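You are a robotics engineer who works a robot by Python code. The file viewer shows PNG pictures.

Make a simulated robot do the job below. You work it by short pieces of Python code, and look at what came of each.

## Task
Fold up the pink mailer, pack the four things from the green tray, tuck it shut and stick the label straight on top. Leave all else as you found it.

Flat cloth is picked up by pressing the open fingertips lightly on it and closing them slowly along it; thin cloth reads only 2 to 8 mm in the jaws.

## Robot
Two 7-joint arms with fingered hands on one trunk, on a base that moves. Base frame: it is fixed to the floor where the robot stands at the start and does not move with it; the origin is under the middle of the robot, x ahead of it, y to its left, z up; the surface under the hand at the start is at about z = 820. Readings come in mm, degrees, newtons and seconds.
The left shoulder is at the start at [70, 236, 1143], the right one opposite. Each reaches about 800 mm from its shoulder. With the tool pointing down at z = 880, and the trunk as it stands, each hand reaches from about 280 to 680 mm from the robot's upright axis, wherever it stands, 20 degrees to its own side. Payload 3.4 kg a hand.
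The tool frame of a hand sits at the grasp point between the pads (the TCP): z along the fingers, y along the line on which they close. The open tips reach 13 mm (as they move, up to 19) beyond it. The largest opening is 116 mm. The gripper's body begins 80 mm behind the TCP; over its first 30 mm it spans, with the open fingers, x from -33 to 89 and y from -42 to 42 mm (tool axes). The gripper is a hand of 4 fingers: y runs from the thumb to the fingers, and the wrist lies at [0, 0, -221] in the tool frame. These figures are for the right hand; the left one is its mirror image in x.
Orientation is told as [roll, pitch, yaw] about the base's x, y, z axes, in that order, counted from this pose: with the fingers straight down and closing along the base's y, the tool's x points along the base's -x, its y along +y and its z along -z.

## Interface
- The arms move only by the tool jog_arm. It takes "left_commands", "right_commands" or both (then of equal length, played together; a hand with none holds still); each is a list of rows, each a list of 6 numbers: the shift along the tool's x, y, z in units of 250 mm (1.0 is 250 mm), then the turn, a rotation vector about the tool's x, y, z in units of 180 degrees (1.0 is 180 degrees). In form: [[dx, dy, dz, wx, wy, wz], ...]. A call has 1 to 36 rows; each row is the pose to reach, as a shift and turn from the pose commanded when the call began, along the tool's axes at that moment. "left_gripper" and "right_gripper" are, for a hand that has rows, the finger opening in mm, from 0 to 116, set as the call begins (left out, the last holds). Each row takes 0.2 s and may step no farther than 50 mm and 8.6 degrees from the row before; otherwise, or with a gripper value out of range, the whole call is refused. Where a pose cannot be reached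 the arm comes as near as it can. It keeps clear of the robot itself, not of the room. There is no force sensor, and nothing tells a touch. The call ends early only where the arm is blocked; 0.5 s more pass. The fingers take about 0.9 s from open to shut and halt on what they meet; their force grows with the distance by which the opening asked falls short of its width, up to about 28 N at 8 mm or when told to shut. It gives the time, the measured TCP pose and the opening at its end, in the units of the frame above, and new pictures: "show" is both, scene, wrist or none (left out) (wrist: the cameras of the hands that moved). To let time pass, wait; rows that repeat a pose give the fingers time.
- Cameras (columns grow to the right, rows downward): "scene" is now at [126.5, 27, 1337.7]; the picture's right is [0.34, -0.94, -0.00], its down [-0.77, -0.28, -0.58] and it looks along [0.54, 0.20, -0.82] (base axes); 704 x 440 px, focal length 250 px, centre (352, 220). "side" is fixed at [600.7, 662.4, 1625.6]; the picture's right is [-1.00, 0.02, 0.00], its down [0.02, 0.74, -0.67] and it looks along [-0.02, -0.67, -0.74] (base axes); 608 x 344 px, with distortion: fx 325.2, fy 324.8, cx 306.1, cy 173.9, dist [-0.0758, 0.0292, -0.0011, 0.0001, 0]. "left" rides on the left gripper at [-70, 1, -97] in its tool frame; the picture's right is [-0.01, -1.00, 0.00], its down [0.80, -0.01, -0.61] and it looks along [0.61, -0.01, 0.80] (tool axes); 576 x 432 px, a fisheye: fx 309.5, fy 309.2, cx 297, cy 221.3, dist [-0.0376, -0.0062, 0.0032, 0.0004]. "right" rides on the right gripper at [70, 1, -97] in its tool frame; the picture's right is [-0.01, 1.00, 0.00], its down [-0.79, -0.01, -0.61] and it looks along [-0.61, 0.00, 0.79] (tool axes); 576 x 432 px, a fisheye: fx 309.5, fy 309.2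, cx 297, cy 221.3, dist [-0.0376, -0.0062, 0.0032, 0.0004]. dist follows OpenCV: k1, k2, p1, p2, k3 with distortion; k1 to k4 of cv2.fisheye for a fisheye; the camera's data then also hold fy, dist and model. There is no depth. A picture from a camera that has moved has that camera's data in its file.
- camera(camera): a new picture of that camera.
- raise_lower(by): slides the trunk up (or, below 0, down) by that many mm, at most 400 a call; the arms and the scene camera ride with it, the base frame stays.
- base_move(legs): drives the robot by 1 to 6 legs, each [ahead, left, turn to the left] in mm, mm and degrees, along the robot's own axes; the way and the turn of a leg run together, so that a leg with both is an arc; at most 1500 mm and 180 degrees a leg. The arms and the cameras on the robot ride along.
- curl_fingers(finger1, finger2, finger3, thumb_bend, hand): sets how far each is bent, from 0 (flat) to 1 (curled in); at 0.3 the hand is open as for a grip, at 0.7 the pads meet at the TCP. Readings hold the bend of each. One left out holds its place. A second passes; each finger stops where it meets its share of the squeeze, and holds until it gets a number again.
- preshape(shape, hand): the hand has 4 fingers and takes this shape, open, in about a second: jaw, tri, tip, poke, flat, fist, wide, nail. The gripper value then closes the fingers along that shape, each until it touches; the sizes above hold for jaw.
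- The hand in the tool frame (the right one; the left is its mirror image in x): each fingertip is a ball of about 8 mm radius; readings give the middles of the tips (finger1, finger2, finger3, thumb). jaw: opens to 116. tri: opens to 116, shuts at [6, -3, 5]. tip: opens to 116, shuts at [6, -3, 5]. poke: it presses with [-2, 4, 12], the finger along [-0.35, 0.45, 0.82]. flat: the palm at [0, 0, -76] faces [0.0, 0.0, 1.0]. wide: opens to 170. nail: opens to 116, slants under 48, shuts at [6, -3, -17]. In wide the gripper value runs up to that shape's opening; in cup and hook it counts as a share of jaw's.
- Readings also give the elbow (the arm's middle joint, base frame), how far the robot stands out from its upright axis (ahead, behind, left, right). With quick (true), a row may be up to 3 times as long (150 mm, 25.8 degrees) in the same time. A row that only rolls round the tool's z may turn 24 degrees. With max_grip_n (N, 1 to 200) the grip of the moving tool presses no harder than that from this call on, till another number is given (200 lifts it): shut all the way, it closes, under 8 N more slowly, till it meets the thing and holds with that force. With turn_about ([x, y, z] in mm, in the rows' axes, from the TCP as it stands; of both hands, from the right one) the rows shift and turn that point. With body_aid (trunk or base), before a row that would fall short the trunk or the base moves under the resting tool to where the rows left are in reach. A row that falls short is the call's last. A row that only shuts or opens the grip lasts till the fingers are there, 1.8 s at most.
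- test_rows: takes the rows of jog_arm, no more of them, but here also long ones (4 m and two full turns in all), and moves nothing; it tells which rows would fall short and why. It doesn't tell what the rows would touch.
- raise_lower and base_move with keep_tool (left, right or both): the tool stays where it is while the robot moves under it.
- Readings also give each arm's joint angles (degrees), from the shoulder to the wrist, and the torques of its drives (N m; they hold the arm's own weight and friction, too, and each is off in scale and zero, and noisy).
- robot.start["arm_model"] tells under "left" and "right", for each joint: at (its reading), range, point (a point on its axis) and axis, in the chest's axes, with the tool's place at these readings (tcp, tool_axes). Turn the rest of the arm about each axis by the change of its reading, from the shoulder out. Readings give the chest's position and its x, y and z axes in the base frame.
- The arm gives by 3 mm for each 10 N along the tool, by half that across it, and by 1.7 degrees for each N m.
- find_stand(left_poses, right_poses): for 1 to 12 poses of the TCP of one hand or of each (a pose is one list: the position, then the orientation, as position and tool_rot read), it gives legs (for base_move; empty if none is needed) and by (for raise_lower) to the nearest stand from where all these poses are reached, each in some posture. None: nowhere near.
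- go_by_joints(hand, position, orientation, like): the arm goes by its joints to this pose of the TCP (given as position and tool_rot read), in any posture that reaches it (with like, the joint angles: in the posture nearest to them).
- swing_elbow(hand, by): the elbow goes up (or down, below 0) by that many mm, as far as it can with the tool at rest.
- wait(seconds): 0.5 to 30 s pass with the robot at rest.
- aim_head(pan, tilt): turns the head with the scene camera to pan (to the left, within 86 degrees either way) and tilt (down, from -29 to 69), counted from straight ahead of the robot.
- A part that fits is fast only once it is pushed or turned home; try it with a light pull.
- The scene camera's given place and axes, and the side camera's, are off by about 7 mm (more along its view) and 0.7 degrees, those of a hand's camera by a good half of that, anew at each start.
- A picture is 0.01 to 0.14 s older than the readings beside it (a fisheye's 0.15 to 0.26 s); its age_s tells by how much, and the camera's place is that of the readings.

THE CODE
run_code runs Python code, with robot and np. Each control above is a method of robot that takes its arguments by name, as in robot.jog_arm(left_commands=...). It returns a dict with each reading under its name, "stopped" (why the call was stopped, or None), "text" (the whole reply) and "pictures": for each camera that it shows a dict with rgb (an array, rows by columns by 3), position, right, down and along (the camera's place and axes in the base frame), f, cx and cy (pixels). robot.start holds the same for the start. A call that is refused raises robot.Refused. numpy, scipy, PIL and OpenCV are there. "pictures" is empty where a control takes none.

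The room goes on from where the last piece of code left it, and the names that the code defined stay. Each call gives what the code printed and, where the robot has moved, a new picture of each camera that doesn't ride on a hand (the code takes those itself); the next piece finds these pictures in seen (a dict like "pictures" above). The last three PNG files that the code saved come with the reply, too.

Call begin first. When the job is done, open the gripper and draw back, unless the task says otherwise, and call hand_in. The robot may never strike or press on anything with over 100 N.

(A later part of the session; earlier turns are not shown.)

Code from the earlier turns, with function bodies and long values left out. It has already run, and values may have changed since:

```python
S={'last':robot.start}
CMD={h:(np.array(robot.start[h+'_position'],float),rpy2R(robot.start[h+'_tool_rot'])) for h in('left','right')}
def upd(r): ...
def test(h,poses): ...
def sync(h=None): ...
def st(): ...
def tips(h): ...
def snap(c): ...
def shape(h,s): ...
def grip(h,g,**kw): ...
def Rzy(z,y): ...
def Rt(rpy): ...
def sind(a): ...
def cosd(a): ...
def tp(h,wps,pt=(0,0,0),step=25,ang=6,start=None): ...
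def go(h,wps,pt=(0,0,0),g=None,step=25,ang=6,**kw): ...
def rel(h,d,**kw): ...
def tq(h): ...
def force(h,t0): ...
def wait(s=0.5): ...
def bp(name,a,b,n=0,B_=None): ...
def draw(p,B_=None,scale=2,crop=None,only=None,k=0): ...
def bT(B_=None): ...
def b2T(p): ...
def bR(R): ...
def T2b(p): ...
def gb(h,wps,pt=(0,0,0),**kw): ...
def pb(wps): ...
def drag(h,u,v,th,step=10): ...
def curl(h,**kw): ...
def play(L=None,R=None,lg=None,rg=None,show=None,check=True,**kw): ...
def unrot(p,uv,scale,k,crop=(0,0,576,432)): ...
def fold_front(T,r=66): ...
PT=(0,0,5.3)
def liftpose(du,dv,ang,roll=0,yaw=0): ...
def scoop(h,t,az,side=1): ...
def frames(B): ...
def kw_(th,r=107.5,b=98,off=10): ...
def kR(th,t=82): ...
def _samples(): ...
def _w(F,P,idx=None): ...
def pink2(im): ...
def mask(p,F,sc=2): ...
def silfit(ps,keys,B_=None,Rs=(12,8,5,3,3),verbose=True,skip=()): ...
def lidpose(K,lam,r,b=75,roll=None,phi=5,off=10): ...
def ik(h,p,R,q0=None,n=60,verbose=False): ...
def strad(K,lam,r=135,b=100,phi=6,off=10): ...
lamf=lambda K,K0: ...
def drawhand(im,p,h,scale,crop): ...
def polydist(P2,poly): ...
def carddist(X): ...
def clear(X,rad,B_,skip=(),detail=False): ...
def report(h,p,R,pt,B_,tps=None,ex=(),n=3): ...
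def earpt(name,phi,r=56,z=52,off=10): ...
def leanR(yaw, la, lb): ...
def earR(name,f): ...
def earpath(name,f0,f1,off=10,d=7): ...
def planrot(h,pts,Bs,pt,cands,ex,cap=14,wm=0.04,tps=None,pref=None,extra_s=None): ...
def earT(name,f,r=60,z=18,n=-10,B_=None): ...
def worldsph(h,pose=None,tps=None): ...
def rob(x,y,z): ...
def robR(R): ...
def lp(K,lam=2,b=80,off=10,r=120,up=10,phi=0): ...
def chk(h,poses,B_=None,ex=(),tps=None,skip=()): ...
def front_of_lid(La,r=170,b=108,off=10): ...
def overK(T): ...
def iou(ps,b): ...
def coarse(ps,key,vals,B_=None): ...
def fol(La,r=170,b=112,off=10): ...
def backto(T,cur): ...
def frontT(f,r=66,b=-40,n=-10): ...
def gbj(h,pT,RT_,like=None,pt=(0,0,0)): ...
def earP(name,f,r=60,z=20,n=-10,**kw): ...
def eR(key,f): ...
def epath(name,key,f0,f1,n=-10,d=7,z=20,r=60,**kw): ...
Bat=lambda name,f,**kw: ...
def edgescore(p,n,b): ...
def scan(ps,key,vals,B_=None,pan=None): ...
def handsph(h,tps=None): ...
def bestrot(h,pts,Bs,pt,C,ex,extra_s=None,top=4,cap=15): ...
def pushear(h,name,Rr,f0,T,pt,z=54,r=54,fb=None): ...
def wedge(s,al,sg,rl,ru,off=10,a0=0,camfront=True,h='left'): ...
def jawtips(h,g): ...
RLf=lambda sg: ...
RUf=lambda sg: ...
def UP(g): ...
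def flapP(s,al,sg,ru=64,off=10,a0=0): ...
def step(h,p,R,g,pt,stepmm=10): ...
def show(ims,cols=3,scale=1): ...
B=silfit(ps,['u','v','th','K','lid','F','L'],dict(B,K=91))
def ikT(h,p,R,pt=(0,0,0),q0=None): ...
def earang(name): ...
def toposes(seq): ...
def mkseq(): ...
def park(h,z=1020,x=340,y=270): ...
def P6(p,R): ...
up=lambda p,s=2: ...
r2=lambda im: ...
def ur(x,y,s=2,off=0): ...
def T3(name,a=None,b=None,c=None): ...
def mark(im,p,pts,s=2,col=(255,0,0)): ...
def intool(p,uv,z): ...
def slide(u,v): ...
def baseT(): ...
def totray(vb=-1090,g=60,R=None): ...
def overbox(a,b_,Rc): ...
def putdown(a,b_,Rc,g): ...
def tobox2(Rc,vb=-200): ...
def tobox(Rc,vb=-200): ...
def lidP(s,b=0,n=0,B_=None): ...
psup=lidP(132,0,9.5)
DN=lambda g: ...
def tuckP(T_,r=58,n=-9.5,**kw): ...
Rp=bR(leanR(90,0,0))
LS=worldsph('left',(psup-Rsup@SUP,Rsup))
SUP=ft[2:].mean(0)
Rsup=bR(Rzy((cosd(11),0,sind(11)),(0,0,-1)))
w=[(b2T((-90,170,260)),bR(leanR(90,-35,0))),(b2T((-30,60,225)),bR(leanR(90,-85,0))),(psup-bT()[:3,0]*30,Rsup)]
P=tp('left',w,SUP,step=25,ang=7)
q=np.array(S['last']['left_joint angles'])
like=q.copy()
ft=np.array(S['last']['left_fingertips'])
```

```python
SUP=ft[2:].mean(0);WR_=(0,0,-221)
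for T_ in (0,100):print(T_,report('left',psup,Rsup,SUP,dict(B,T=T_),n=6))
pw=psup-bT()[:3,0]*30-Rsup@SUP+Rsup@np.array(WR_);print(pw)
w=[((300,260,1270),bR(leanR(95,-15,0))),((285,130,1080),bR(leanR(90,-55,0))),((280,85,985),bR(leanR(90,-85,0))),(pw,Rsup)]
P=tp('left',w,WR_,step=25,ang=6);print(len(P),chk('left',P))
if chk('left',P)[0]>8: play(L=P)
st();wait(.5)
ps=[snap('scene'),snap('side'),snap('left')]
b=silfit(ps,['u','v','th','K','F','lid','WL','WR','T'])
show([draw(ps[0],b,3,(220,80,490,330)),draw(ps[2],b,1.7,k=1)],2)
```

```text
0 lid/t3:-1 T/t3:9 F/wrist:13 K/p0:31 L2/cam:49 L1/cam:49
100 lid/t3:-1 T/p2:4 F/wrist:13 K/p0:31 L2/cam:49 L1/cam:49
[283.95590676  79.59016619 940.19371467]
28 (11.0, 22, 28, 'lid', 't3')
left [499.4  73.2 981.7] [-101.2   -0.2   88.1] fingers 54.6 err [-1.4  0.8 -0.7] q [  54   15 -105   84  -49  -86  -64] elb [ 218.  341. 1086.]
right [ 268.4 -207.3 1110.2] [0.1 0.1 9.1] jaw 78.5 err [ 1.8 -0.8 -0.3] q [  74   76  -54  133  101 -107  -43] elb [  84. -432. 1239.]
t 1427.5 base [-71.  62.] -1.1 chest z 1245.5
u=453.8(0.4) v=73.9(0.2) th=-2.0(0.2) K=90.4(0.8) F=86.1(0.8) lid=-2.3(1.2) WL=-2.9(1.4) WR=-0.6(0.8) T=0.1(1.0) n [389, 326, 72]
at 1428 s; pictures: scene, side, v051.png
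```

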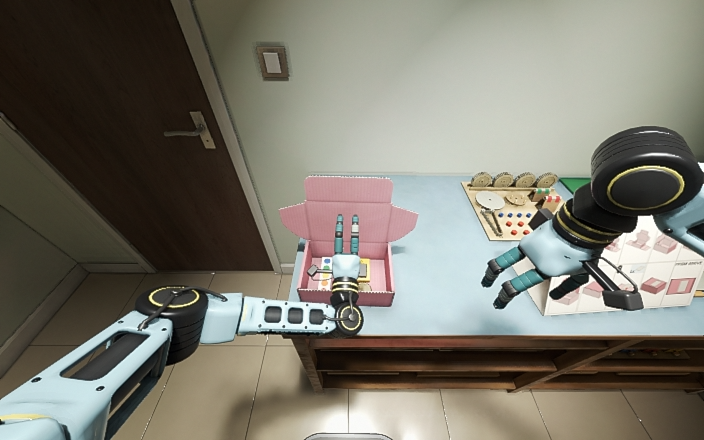

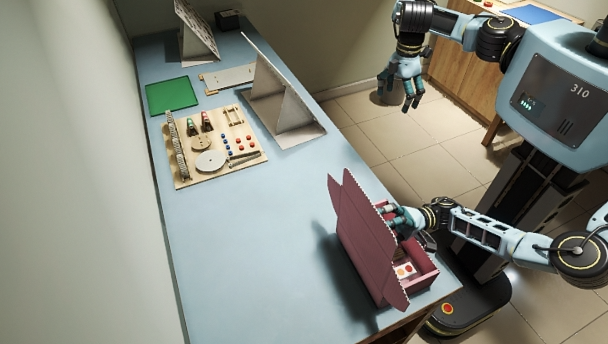

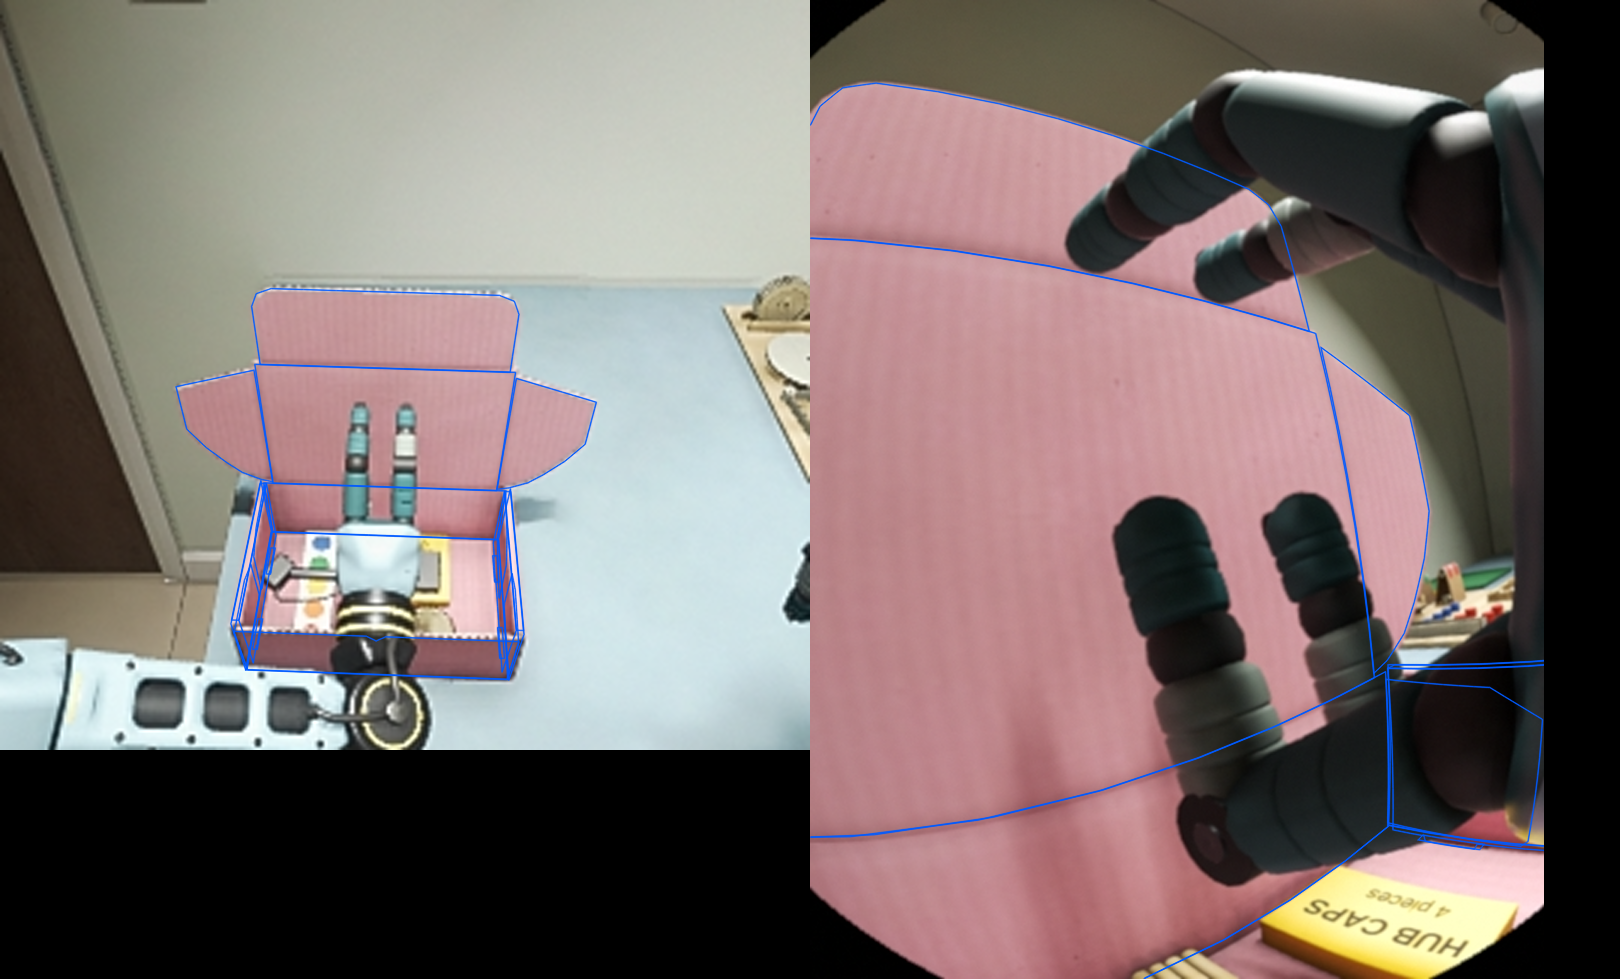

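```python
upd(robot.base_move(legs=[[20.,-45.,0.]],keep_tool='left'));sync()
psup=lidP(132,0,9.0)
go('left',[(psup,Rsup)],SUP,step=8)
p0=tuckP(-10)
w=[((330,-120,1170),bR(leanR(50,0,0))),(p0+(-20,-20,62),Rp),(p0+(0,0,45),Rp),(p0,Rp)]
grip('right',80,max_grip_n=200)
P=tp('right',w,DN(80),step=22);print(chk('right',P));play(R=P);st();wait(.5)
ps=[snap('scene'),snap('side'),snap('right')]
b=silfit(ps,['u','v','th','K','lid','T'])
show([draw(ps[1],b,3,(260,80,500,330)),draw(ps[2],b,1.7,k=2)],2)
```

```text
(9.1, 25, 27, 'T', 't3')
Traceback (most recent call last):
  File "code174", line 7, in <module>
    P=tp('right',w,DN(80),step=22);print(chk('right',P));play(R=P);st();wait(.5)
                                                         ~~~~^^^^^
  File "code35", line 18, in play
    if 'every row is in reach' not in t: raise Short('chunk %d/%d: '%(i,n)+' | '.join(l for l in t['text'].split('\n') if 'fingertips at' not in l))
                                         ^^^^^^^^^^^^^^^^^^^^^^^^^^^^^^^^^^^^^^^^^^^^^^^^^^^^^^^^^^^^^^^^^^^^^^^^^^^^^^^^^^^^^^^^^^^^^^^^^^^^^^^^^^^
Short: chunk 0/27: right hand would fall short: row 24, 25, 26 (row 24: the arm would meet the robot's body; short by 9.0 mm and 0.0 degrees; another posture of the arm reaches the last pose; with body_aid the robot looks for a place from which the rows are in reach)
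at 1432 s; pictures: scene, side
```

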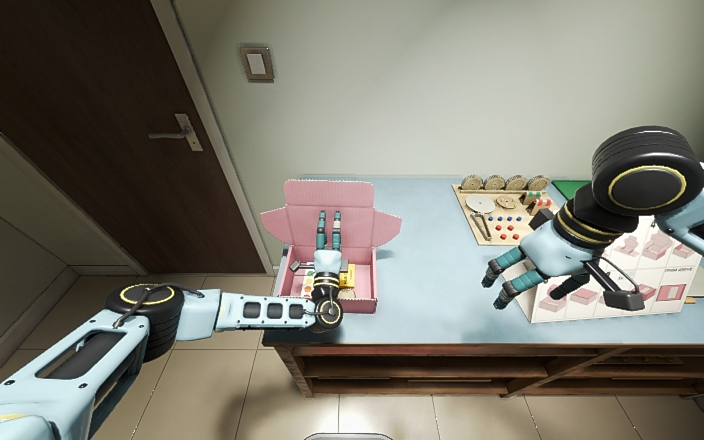

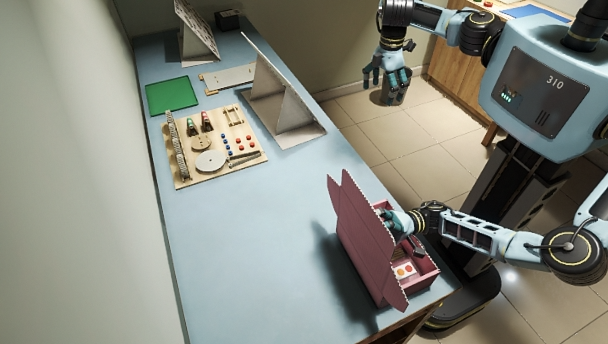

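```python
go('left',[(psup-bT()[:3,0]*20,Rsup)],SUP,step=8)
upd(robot.base_move(legs=[[10.,80.,0.]],keep_tool='left'));sync()
go('left',[(psup,Rsup)],SUP,step=8)
w=[((350,-70,1170),bR(leanR(50,0,0))),(p0+(-20,-20,62),Rp),(p0+(0,0,45),Rp),(p0,Rp)]
P=tp('right',w,DN(80),step=22);print(chk('right',P));play(R=P);st();wait(.5)
ps=[snap('scene'),snap('side'),snap('right')]
b=silfit(ps,['u','v','th','K','lid','T'])
show([draw(ps[1],b,3,(260,80,500,330)),draw(ps[2],b,1.7,k=2)],2)
```

```text
(9.1, 22, 24, 'T', 't3')
left [531.8  72.1 983.1] [-1.011e+02 -1.000e-01  8.820e+01] fingers 54.6 err [0.6 0.8 0.8] q [  54    8 -105   77  -48  -86  -65] elb [ 254.  345. 1079.]
right [ 510.2   71.4 1109. ] [ 0.1  0.  88. ] jaw 78.5 err [ 0.5 -0.7 -2.2] q [  98    8  -87   60   95  -98 -126] elb [ 298. -147. 1291.]
t 1442.8 base [-44. 103.] -0.7 chest z 1246.3
u=453.4(0.3) v=74.6(0.3) th=-1.4(0.1) K=90.5(0.5) lid=-3.5(0.8) T=0.5(1.0) n [297, 326, 125]
at 1443 s; pictures: scene, side, v052.png
```

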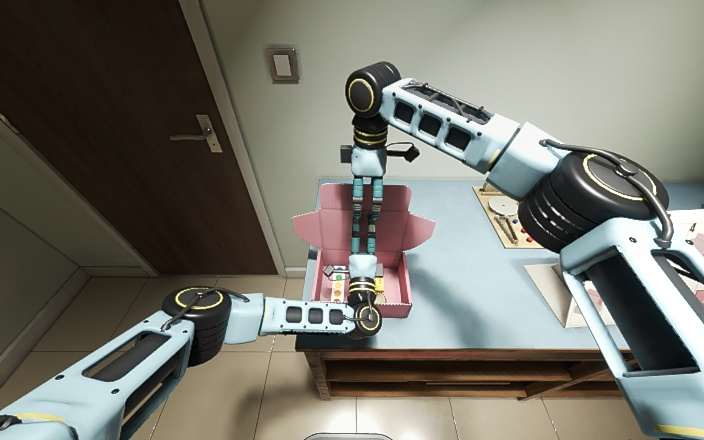

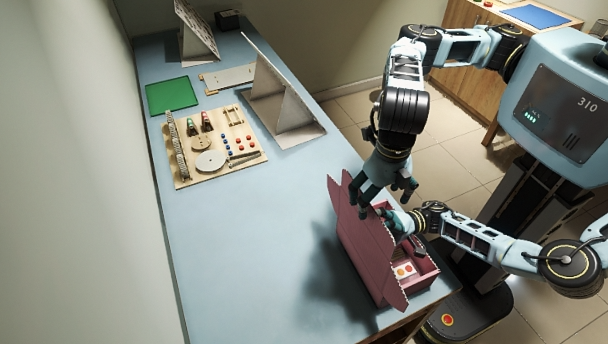

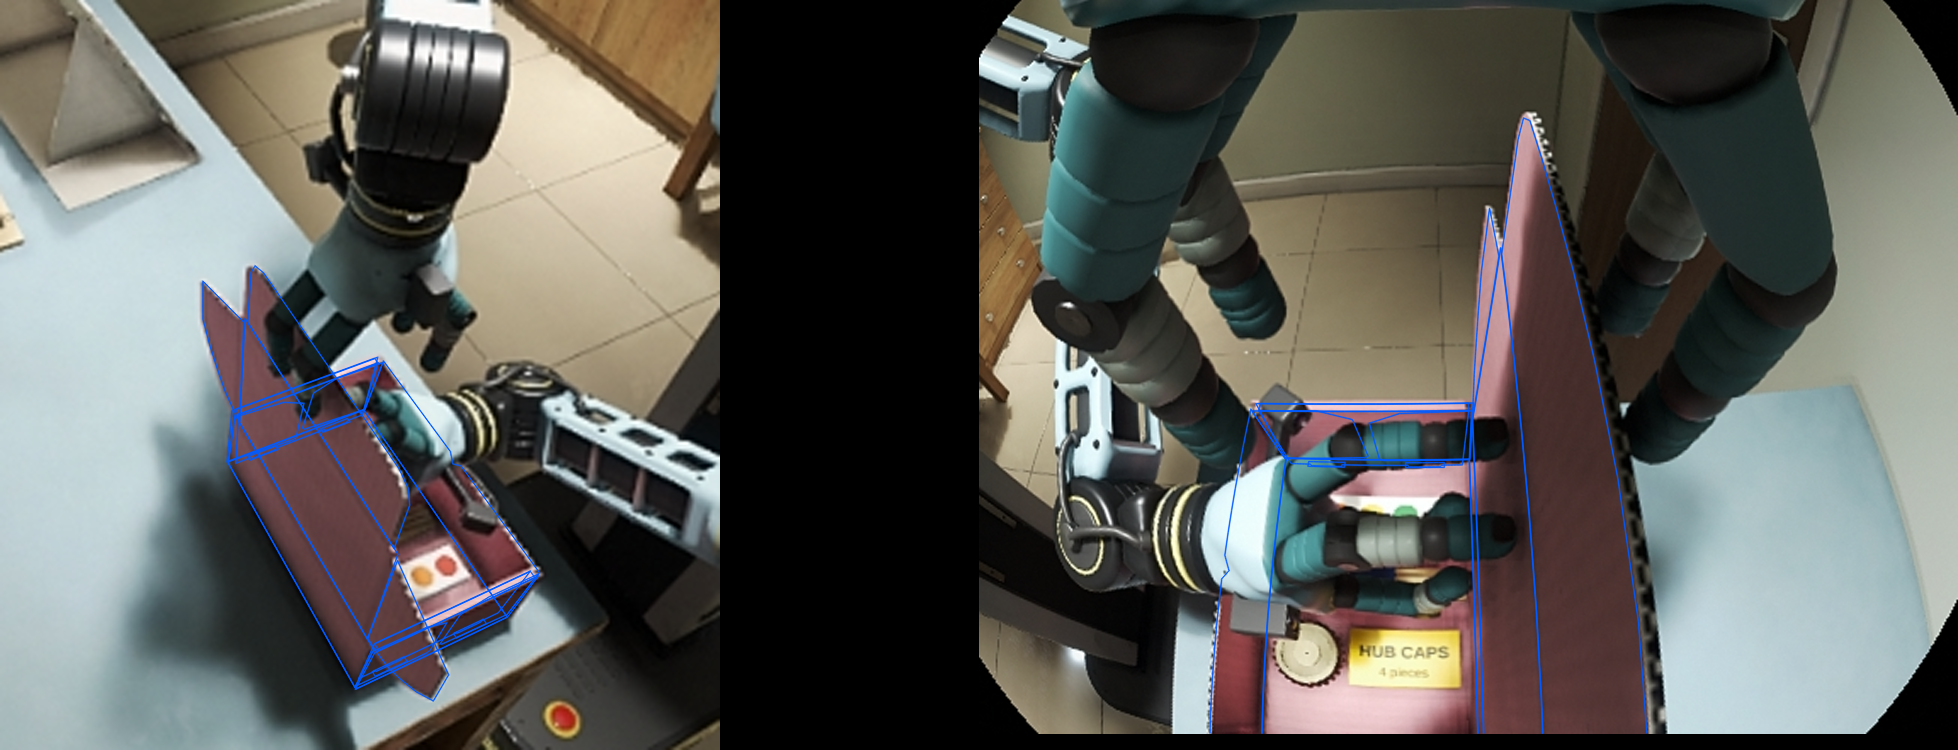

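```python
go('right',[(tuckP(T_,56),Rp) for T_ in np.linspace(-10,50,9)],DN(80),step=10);wait(.5)
print(S['last']['left_fingertips'][2:],S['last']['right_fingertips'][2:])
ps=[snap('scene'),snap('side'),snap('right')]
b=coarse(ps,'T',np.arange(10,70,5.));b=silfit(ps,['u','v','th','K','lid','T'],b)
show([draw(ps[1],b,3,(260,80,500,330)),draw(ps[2],b,1.7,k=2)],2)
```

```text
[[20.0, -50.2, 4.2], [-19.5, -51.0, 4.6]] [[-19.0, -39.2, 4.5], [19.4, -39.4, 5.7]]
u=524.6(0.4) v=71.7(0.3) th=-1.0(0.2) K=97.4(1.2) lid=13.9(1.8) T=22.7(0.9) n [383, 241, 86]
at 1446 s; pictures: scene, side, v053.png
```

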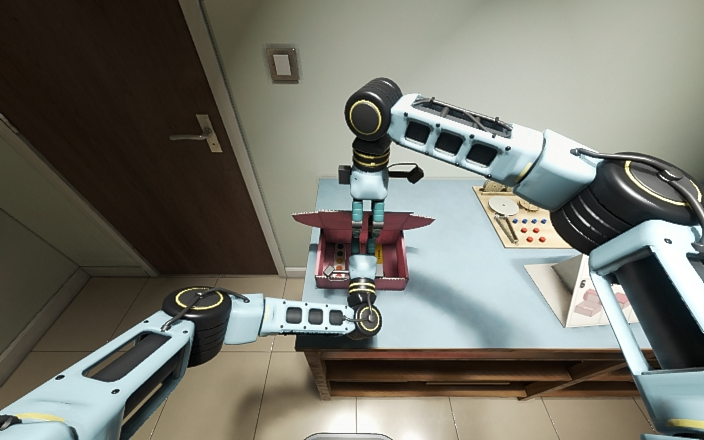

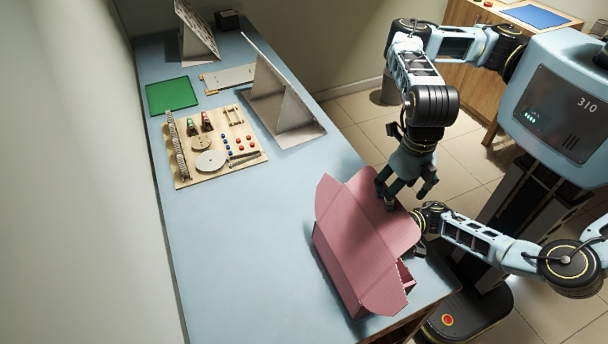

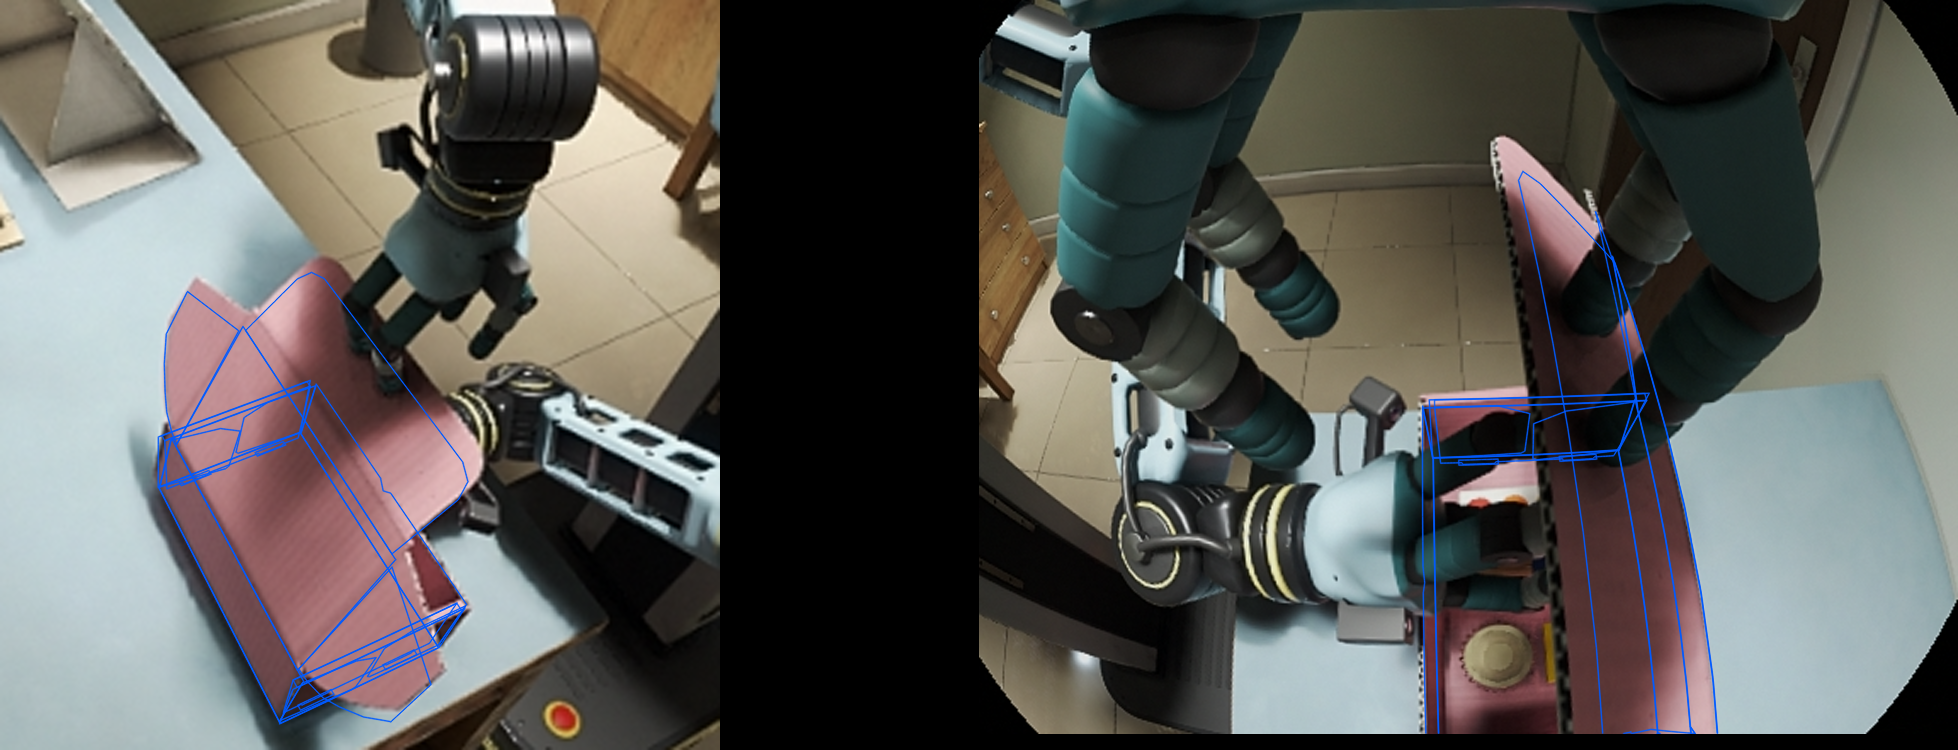

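```python
b2=silfit(ps,['u','v','th','pitch','z','lid','T'],dict(b,K=90,lid=18,pitch=-3,T=22))
go('right',[(tuckP(T_,56),Rp) for T_ in np.linspace(50,-5,8)],DN(80),step=8)
go('right',[(tuckP(-5,56)+(25,0,5),Rp),(tuckP(-5,56)+(25,0,60),Rp)],DN(80),step=8);wait(.5)
ps=[snap('scene'),snap('side'),snap('right')]
b=dict(B,u=520,v=72);b=coarse(ps,'u',np.arange(480,540,5.),b);b=coarse(ps,'lid',np.arange(-5,25,3.),b);b=silfit(ps,['u','v','th','K','lid','T','F'],b)
show([draw(ps[1],b,3,(260,80,500,330)),draw(ps[2],b,1.7,k=2)],2)
```

```text
u=529.3(0.5) v=72.4(0.3) th=-1.3(0.1) pitch=-4.8(0.4) z=831.3(0.4) lid=22.5(0.4) T=18.5(0.5) n [418, 286, 175]
u=531.7(0.3) v=72.1(0.2) th=-1.4(0.1) K=93.0(0.5) lid=3.1(0.9) T=5.1(1.0) F=88.0(0.4) n [378, 325, 125]
at 1452 s; pictures: scene, side, v054.png
```

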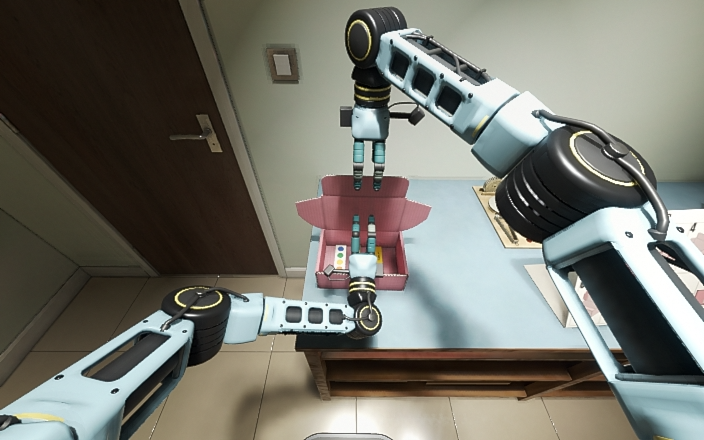

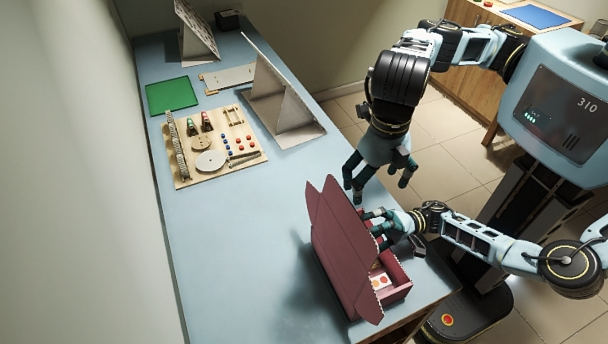

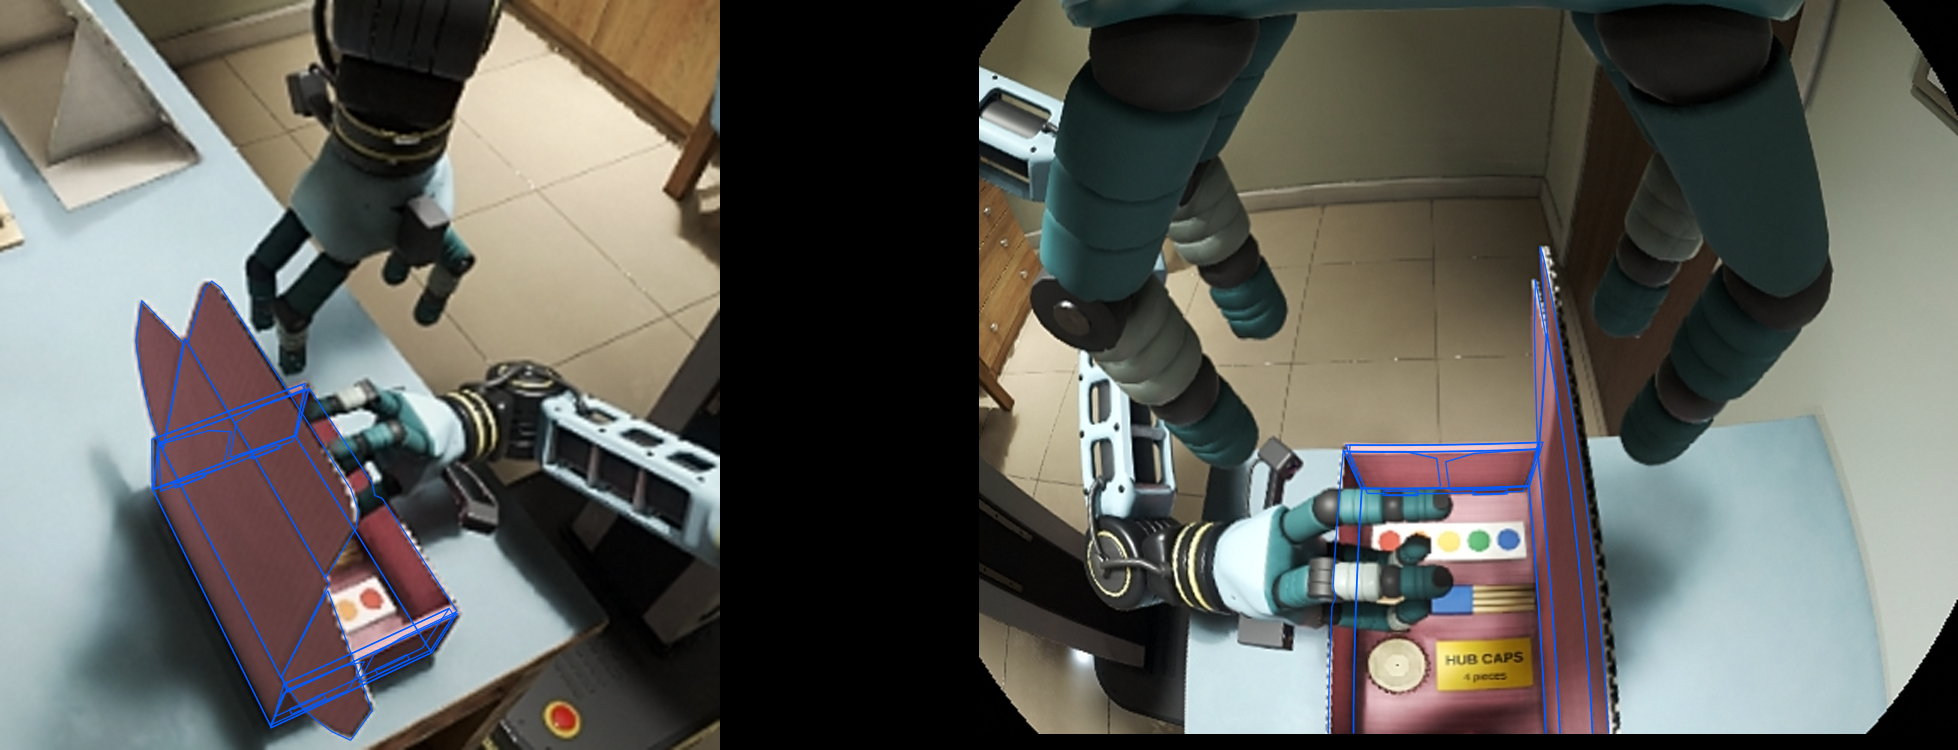

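```python
B.update(b);B.update(K=91,lid=5.5)
go('right',[((470,-130,1190),bR(leanR(40,0,0))),((430,-230,1170),bR(leanR(0,0,-10)))],PT,g=50)
go('left',[((280,85,985),bR(leanR(90,-85,0))),((285,130,1080),bR(leanR(100,-55,0))),((330,220,1220),bR(leanR(160,-20,0)))],WR_)
shape('left','jaw');grip('left',56)
Rl=leanR(180,-15,0)
P=tp('left',pb([((-45,116,125),Rl),((-36,116,48),Rl)]),PT,step=15);print(chk('left',P,tps=jawtips('left',56)));play(L=P[:-5]);wait(.5)
ps=[snap('scene'),snap('side'),snap('left')]
b=silfit(ps,['u','v','th','K','lid','T','F']);B.update(u=b['u'],v=b['v'],th=b['th'])
gb('left',[((-36,116,48),Rl)],PT,step=12)
grip('left',0,max_grip_n=24);print(T2b(tips('left')).round(1))
rel('left',(0,0,-0.3));drag('left',450,72,0,step=8)
t0=tq('left');rel('left',(0,0,-4));print(force('left',t0));wait(.5)
ps=[snap('scene'),snap('side'),snap('left')]
b=silfit(ps,['u','v','th','K','lid','T','F','WL','WR']);st()
show([draw(ps[0],b,3,(220,80,490,330)),draw(ps[1],b,3,(260,80,500,330))],2)
```

```text
(2.7, 13, 14, 'F', 'd0')
u=528.8(0.3) v=72.4(0.2) th=-1.5(0.1) K=91.1(0.6) lid=4.8(1.1) T=4.6(1.2) F=89.3(0.5) n [330, 324, 205]
[[-53.5 105.4  43.4]
 [-16.6 104.8  53.2]
 [-17.5 123.9  53.3]
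 [-53.6 124.4  43.6]]
[-1.6  1.7  7.2]
u=451.4(0.3) v=70.7(0.2) th=0.9(0.2) K=90.5(0.8) lid=5.5(1.1) T=4.8(1.6) F=85.7(1.0) WL=-2.9(1.6) WR=2.1(1.2) n [351, 300, 152]
left [412.2 188.  873.3] [1.000e-01 1.500e+01 1.798e+02] jaw 6.8 err [-0.4  0.   3.2] q [ 38  30 -62 108  34 -92 -28] elb [ 202.  452. 1058.]
right [ 430.4 -232.1 1175.5] [10.   0.2 -1.7] jaw 48.9 err [ 0.4 -1.2  0.3] q [ 109   65  -88   90  108 -104  -60] elb [ 159. -369. 1292.]
t 1475.1 base [-44. 103.] -0.7 chest z 1244.7
at 1475 s; pictures: scene, side, v055.png
```

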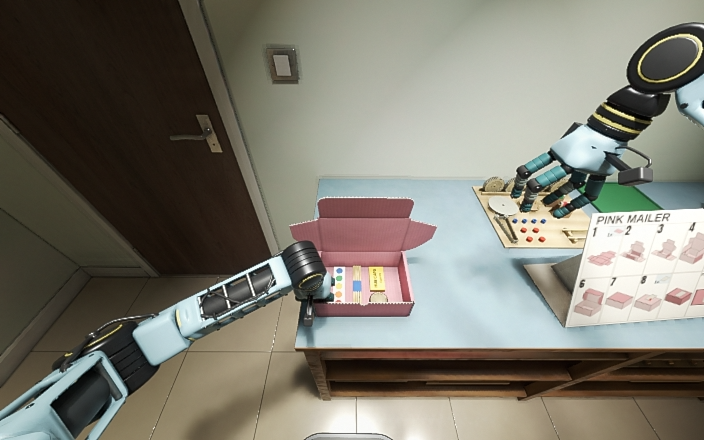

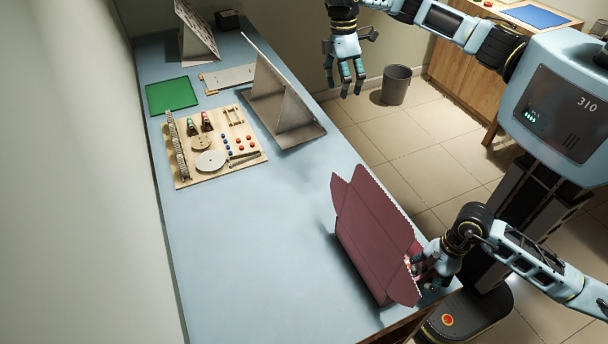

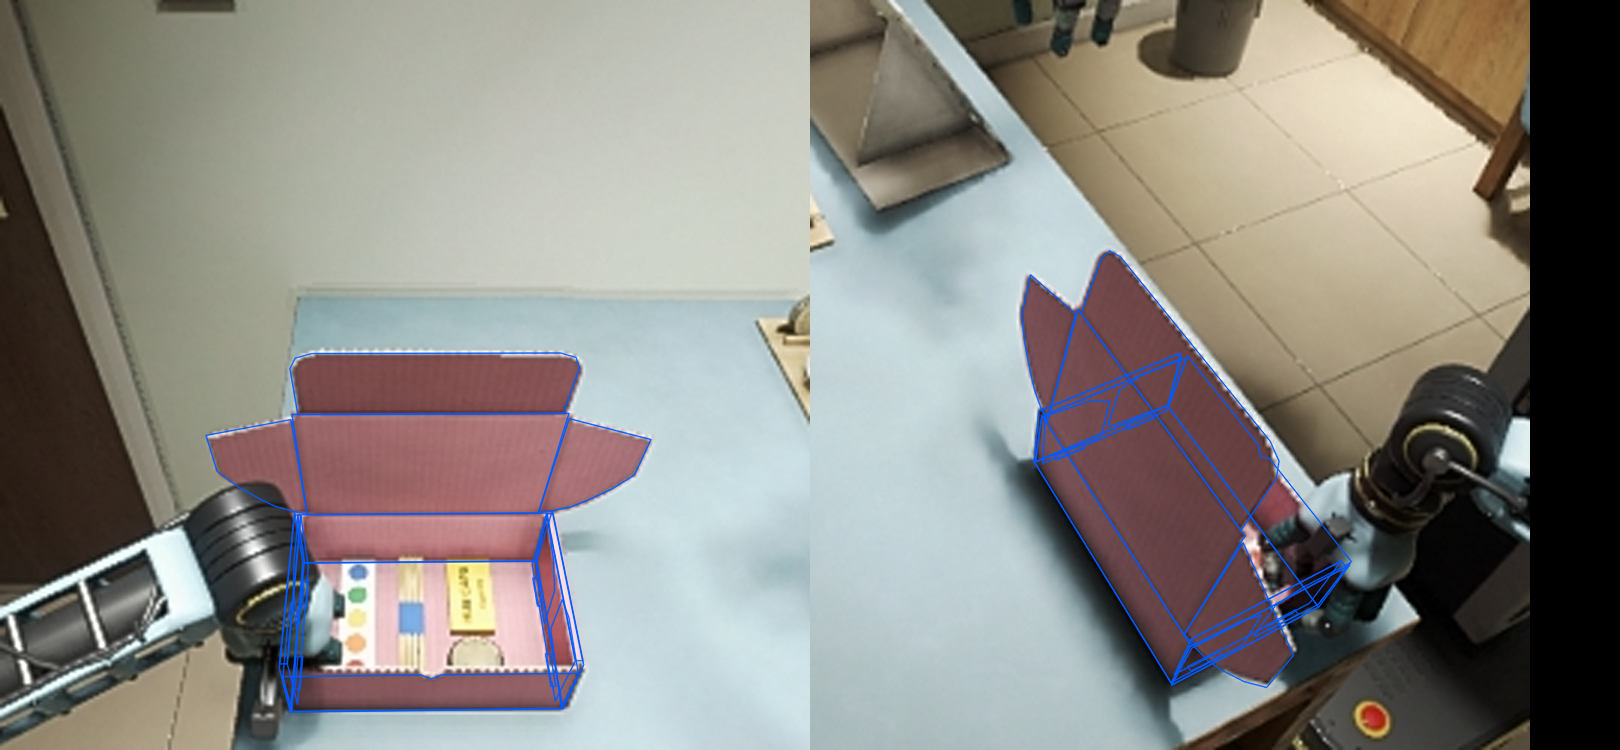

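```python
B.update(b);B.update(F=87.5)
def tuckpinch(T_,t=42,b_=-78,gam=15,**kw):
    F=frames(dict(B,T=T_,**kw))['T'];Rl_=np.array([[cosd(gam),0,-sind(gam)],[sind(gam),0,cosd(gam)],[0,-1,0]])
    return (F@np.array([306.5+t,b_,0,1]))[:3],F[:3,:3]@Rl_
p1,R1=tuckpinch(B['T']);print(T2b(p1),np.linalg.det(R1))
LS=worldsph('left')
q=np.array(S['last']['right_joint angles'])
for T_ in (5,30,60,90,105):
    p,R=tuckpinch(T_,lid=3);q,e=ikT('right',p,R,PT,q);print(T_,report('right',p,R,np.array(PT),dict(B,T=T_,lid=3),jawtips('right',3),ex=('t0','t1','t2','t3','d0','d1','d2','d3')),q,e,chk('left',[CMD['left']],dict(B,T=T_,lid=3),skip=('L','L1','L2','FL','KL','F')))
w=[(p1-R1[:,2]*100+(0,0,40),bR(leanR(-50,0,-45))),(p1-R1[:,2]*65,R1),(p1,R1)]
P=tp('right',w,PT,step=18);print(chk('right',P));play(R=P);wait(.5)
ps=[snap('scene'),snap('side'),snap('right')]
b=silfit(ps,['u','v','th','lid','T','WL','WR']);st()
show([draw(ps[0],b,3,(220,80,490,330)),draw(ps[2],b,1.7,k=2)],2)
```

```text
[ 52.36899931 -78.         270.44125061] 1.0000000000000004
5 T/p3:29 lid/p2:43 WR/p2:46 [ 76.  48. -85.  72. 160. -64. -11.] 0.0 (30.0, 0, 1, 'base', 't0')
30 T/p3:29 WR/p2:42 lid/p1:43 [ 68.  55. -79.  85. 159. -53. -35.] 0.0 (30.0, 0, 1, 'base', 't0')
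60 T/p0:29 WR/p2:36 lid/p2:40 [ 54.  58. -69.  92. 161. -46. -71.] 0.0 (30.0, 0, 1, 'base', 't0')
90 WR/p2:22 lid/p2:27 T/p3:29 [  40.   54.  -57.   88.  164.  -49. -109.] 0.0 (30.0, 0, 1, 'base', 't0')
105 WR/p2:10 lid/p2:18 T/p3:29 [  36.   50.  -53.   83.  163.  -54. -126.] 0.0 (30.0, 0, 1, 'base', 't0')
(21.6, 20, 22, 'T', 't3')
u=451.9(0.3) v=69.4(0.3) th=0.9(0.1) lid=7.1(0.2) T=1.0(0.6) WL=-1.4(0.7) WR=0.6(1.0) n [342, 280, 164]
left [412.2 188.  873.3] [1.000e-01 1.500e+01 1.798e+02] jaw 6.8 err [-0.4  0.   3.2] q [ 38  30 -62 108  34 -92 -28] elb [ 202.  452. 1058.]
right [ 504.7  -11.4 1094.3] [ 36.3  71.6 -54.4] jaw 49.1 err [-0.1  0.2  1.2] q [ 61  48 -63  78 144 -65  -4] elb [ 205. -321. 1160.]
t 1480.6 base [-44. 103.] -0.7 chest z 1244.6
at 1481 s; pictures: scene, side, v056.png
```

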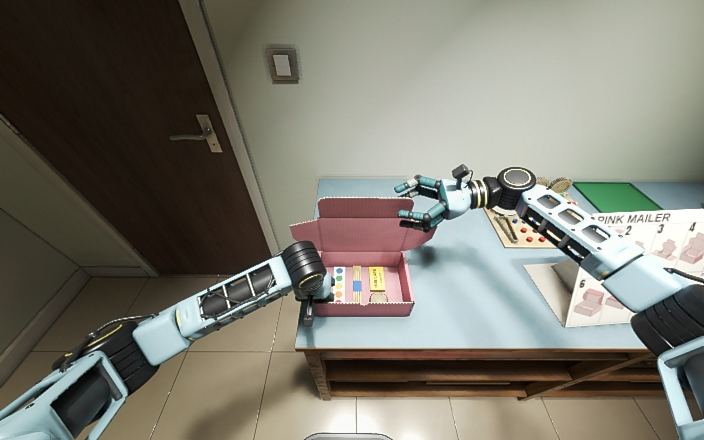

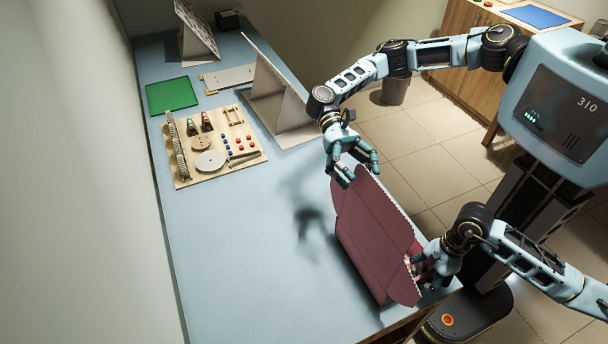

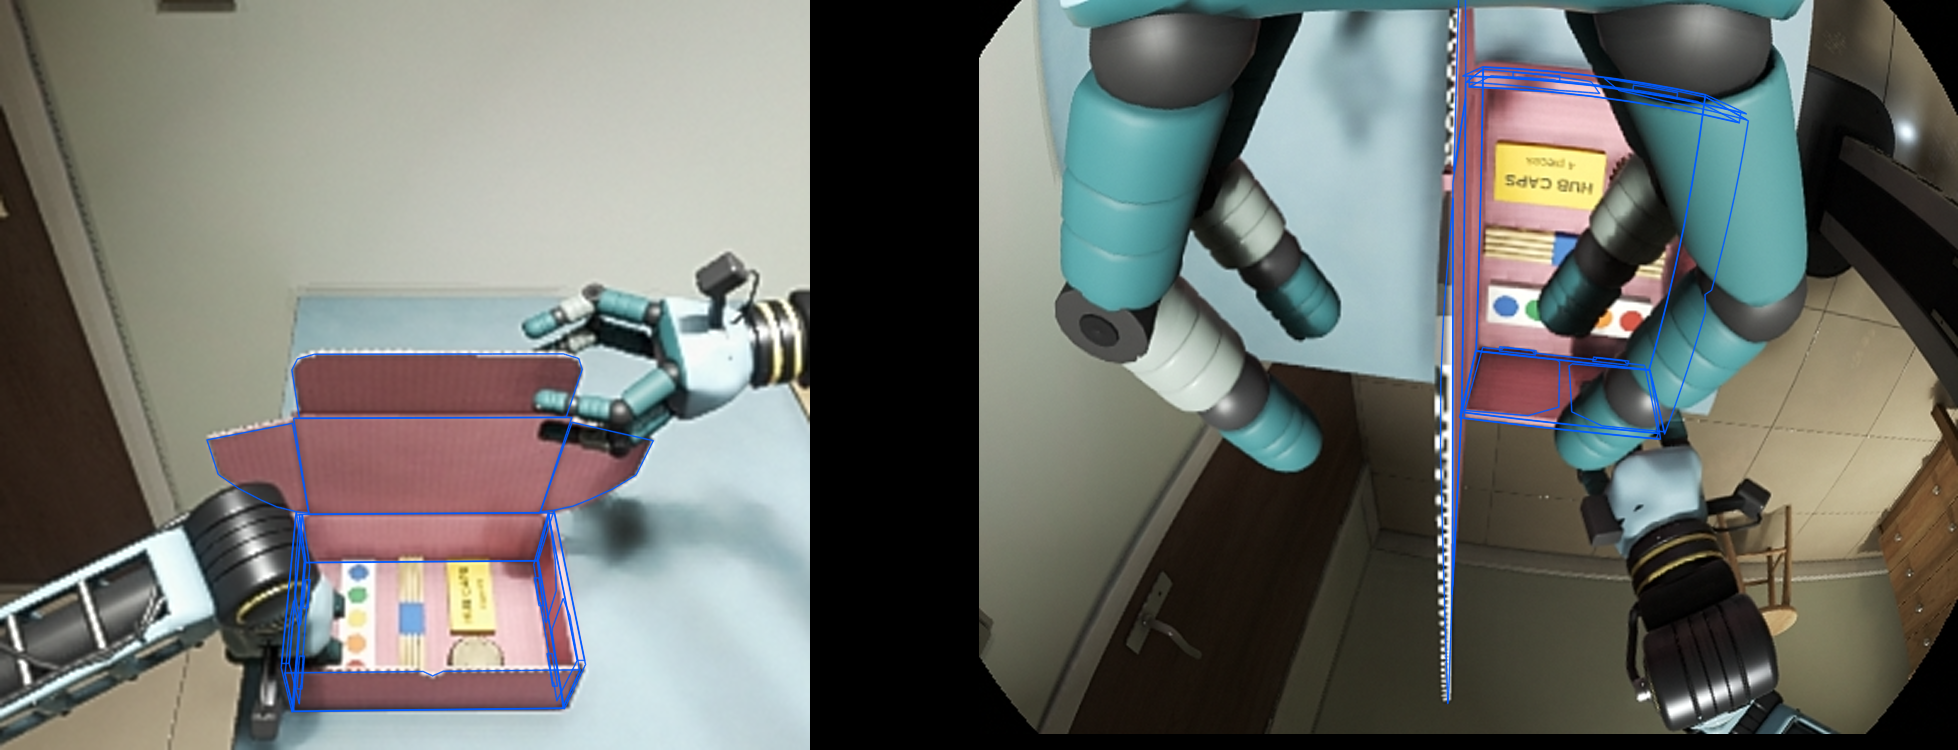

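```python
B.update(u=b['u'],v=b['v'],th=b['th'],lid=6.5,T=2)
grip('right',0,max_grip_n=200);print(S['last']['right_fingertips']);t0R=tq('right')
go('right',[tuckpinch(T_,lid=6.5-5*T_/50) for T_ in np.linspace(5,50,10)],PT,step=10);wait(.5)
print(S['last']['right_fingertips'],force('right',t0R))
ps=[snap('scene'),snap('side'),snap('right')]
b=dict(B,lid=2,T=45);b=coarse(ps,'T',np.arange(10,70,4.),b);b=silfit(ps,['u','v','th','lid','T'],b)
show([draw(ps[1],b,3,(260,80,500,330)),draw(ps[2],b,1.7,k=2)],2)
```

```text
[[19.3, 9.0, 3.8], [-18.2, 8.4, 3.8], [-18.3, -4.9, 3.4], [19.6, -2.7, 3.9]]
[[19.3, 9.9, 4.6], [-18.7, 6.7, 3.6], [-18.3, -4.9, 3.4], [19.1, -1.7, 4.2]] [1.6 4.4 3.4]
u=452.6(0.2) v=68.5(0.3) th=0.6(0.1) lid=2.1(0.2) T=45.7(0.4) n [397, 293, 188]
at 1486 s; pictures: scene, side, v057.png
```

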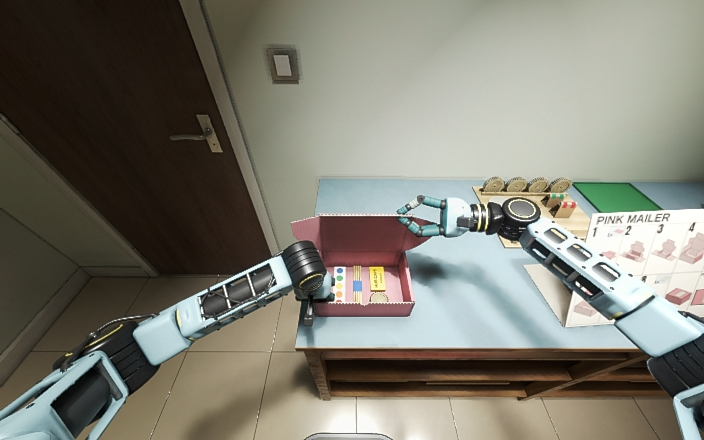

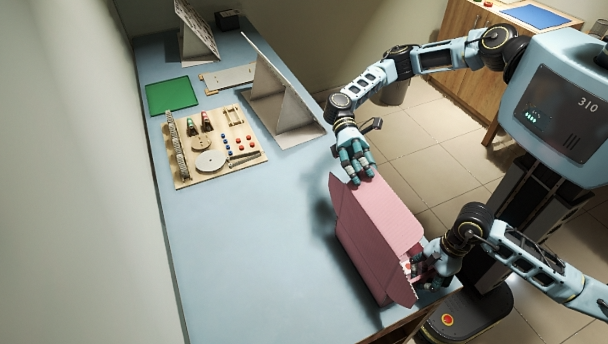

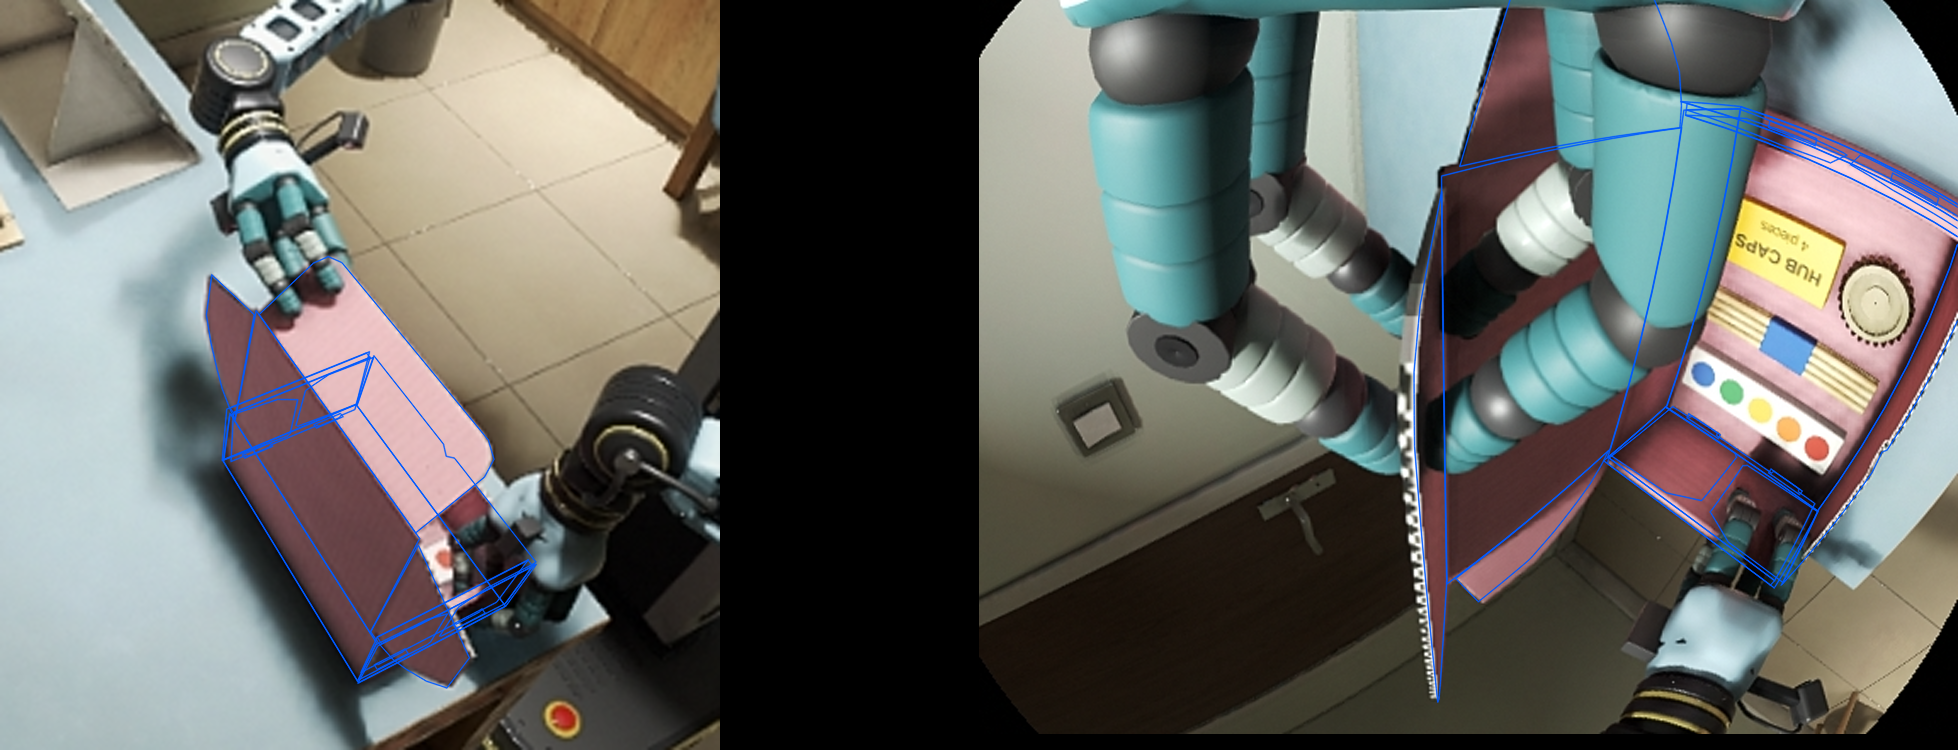

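```python
go('right',[tuckpinch(T_,lid=1.5-5*(T_-50)/54) for T_ in np.linspace(55,104,10)],PT,step=10);wait(.5)
ps=[snap('scene'),snap('side'),snap('right')]
b1=silfit(ps,['u','v','th','lid','T'],dict(B,lid=-3,T=99));im1=draw(ps[1],b1,3,(260,80,500,330))
go('right',[tuckpinch(T_,lid=-3.5+4.5*(104-T_)/40) for T_ in np.linspace(99,64,7)],PT,step=10)
grip('right',16);grip('right',50);wait(.5)
ps=[snap('scene'),snap('side'),snap('right')]
b=dict(B,lid=2,T=64);b=coarse(ps,'T',np.arange(45,85,3.),b);b=silfit(ps,['u','v','th','lid','T'],b)
show([im1,draw(ps[2],b,1.7,k=2)],2)
```

```text
u=452.8(0.3) v=69.6(0.3) th=0.7(0.1) lid=-3.4(0.2) T=99.6(0.2) n [345, 333, 109]
u=453.0(0.3) v=68.2(0.3) th=0.7(0.1) lid=0.7(0.2) T=61.9(0.3) n [374, 311, 167]
at 1494 s; pictures: scene, side, v058.png
```

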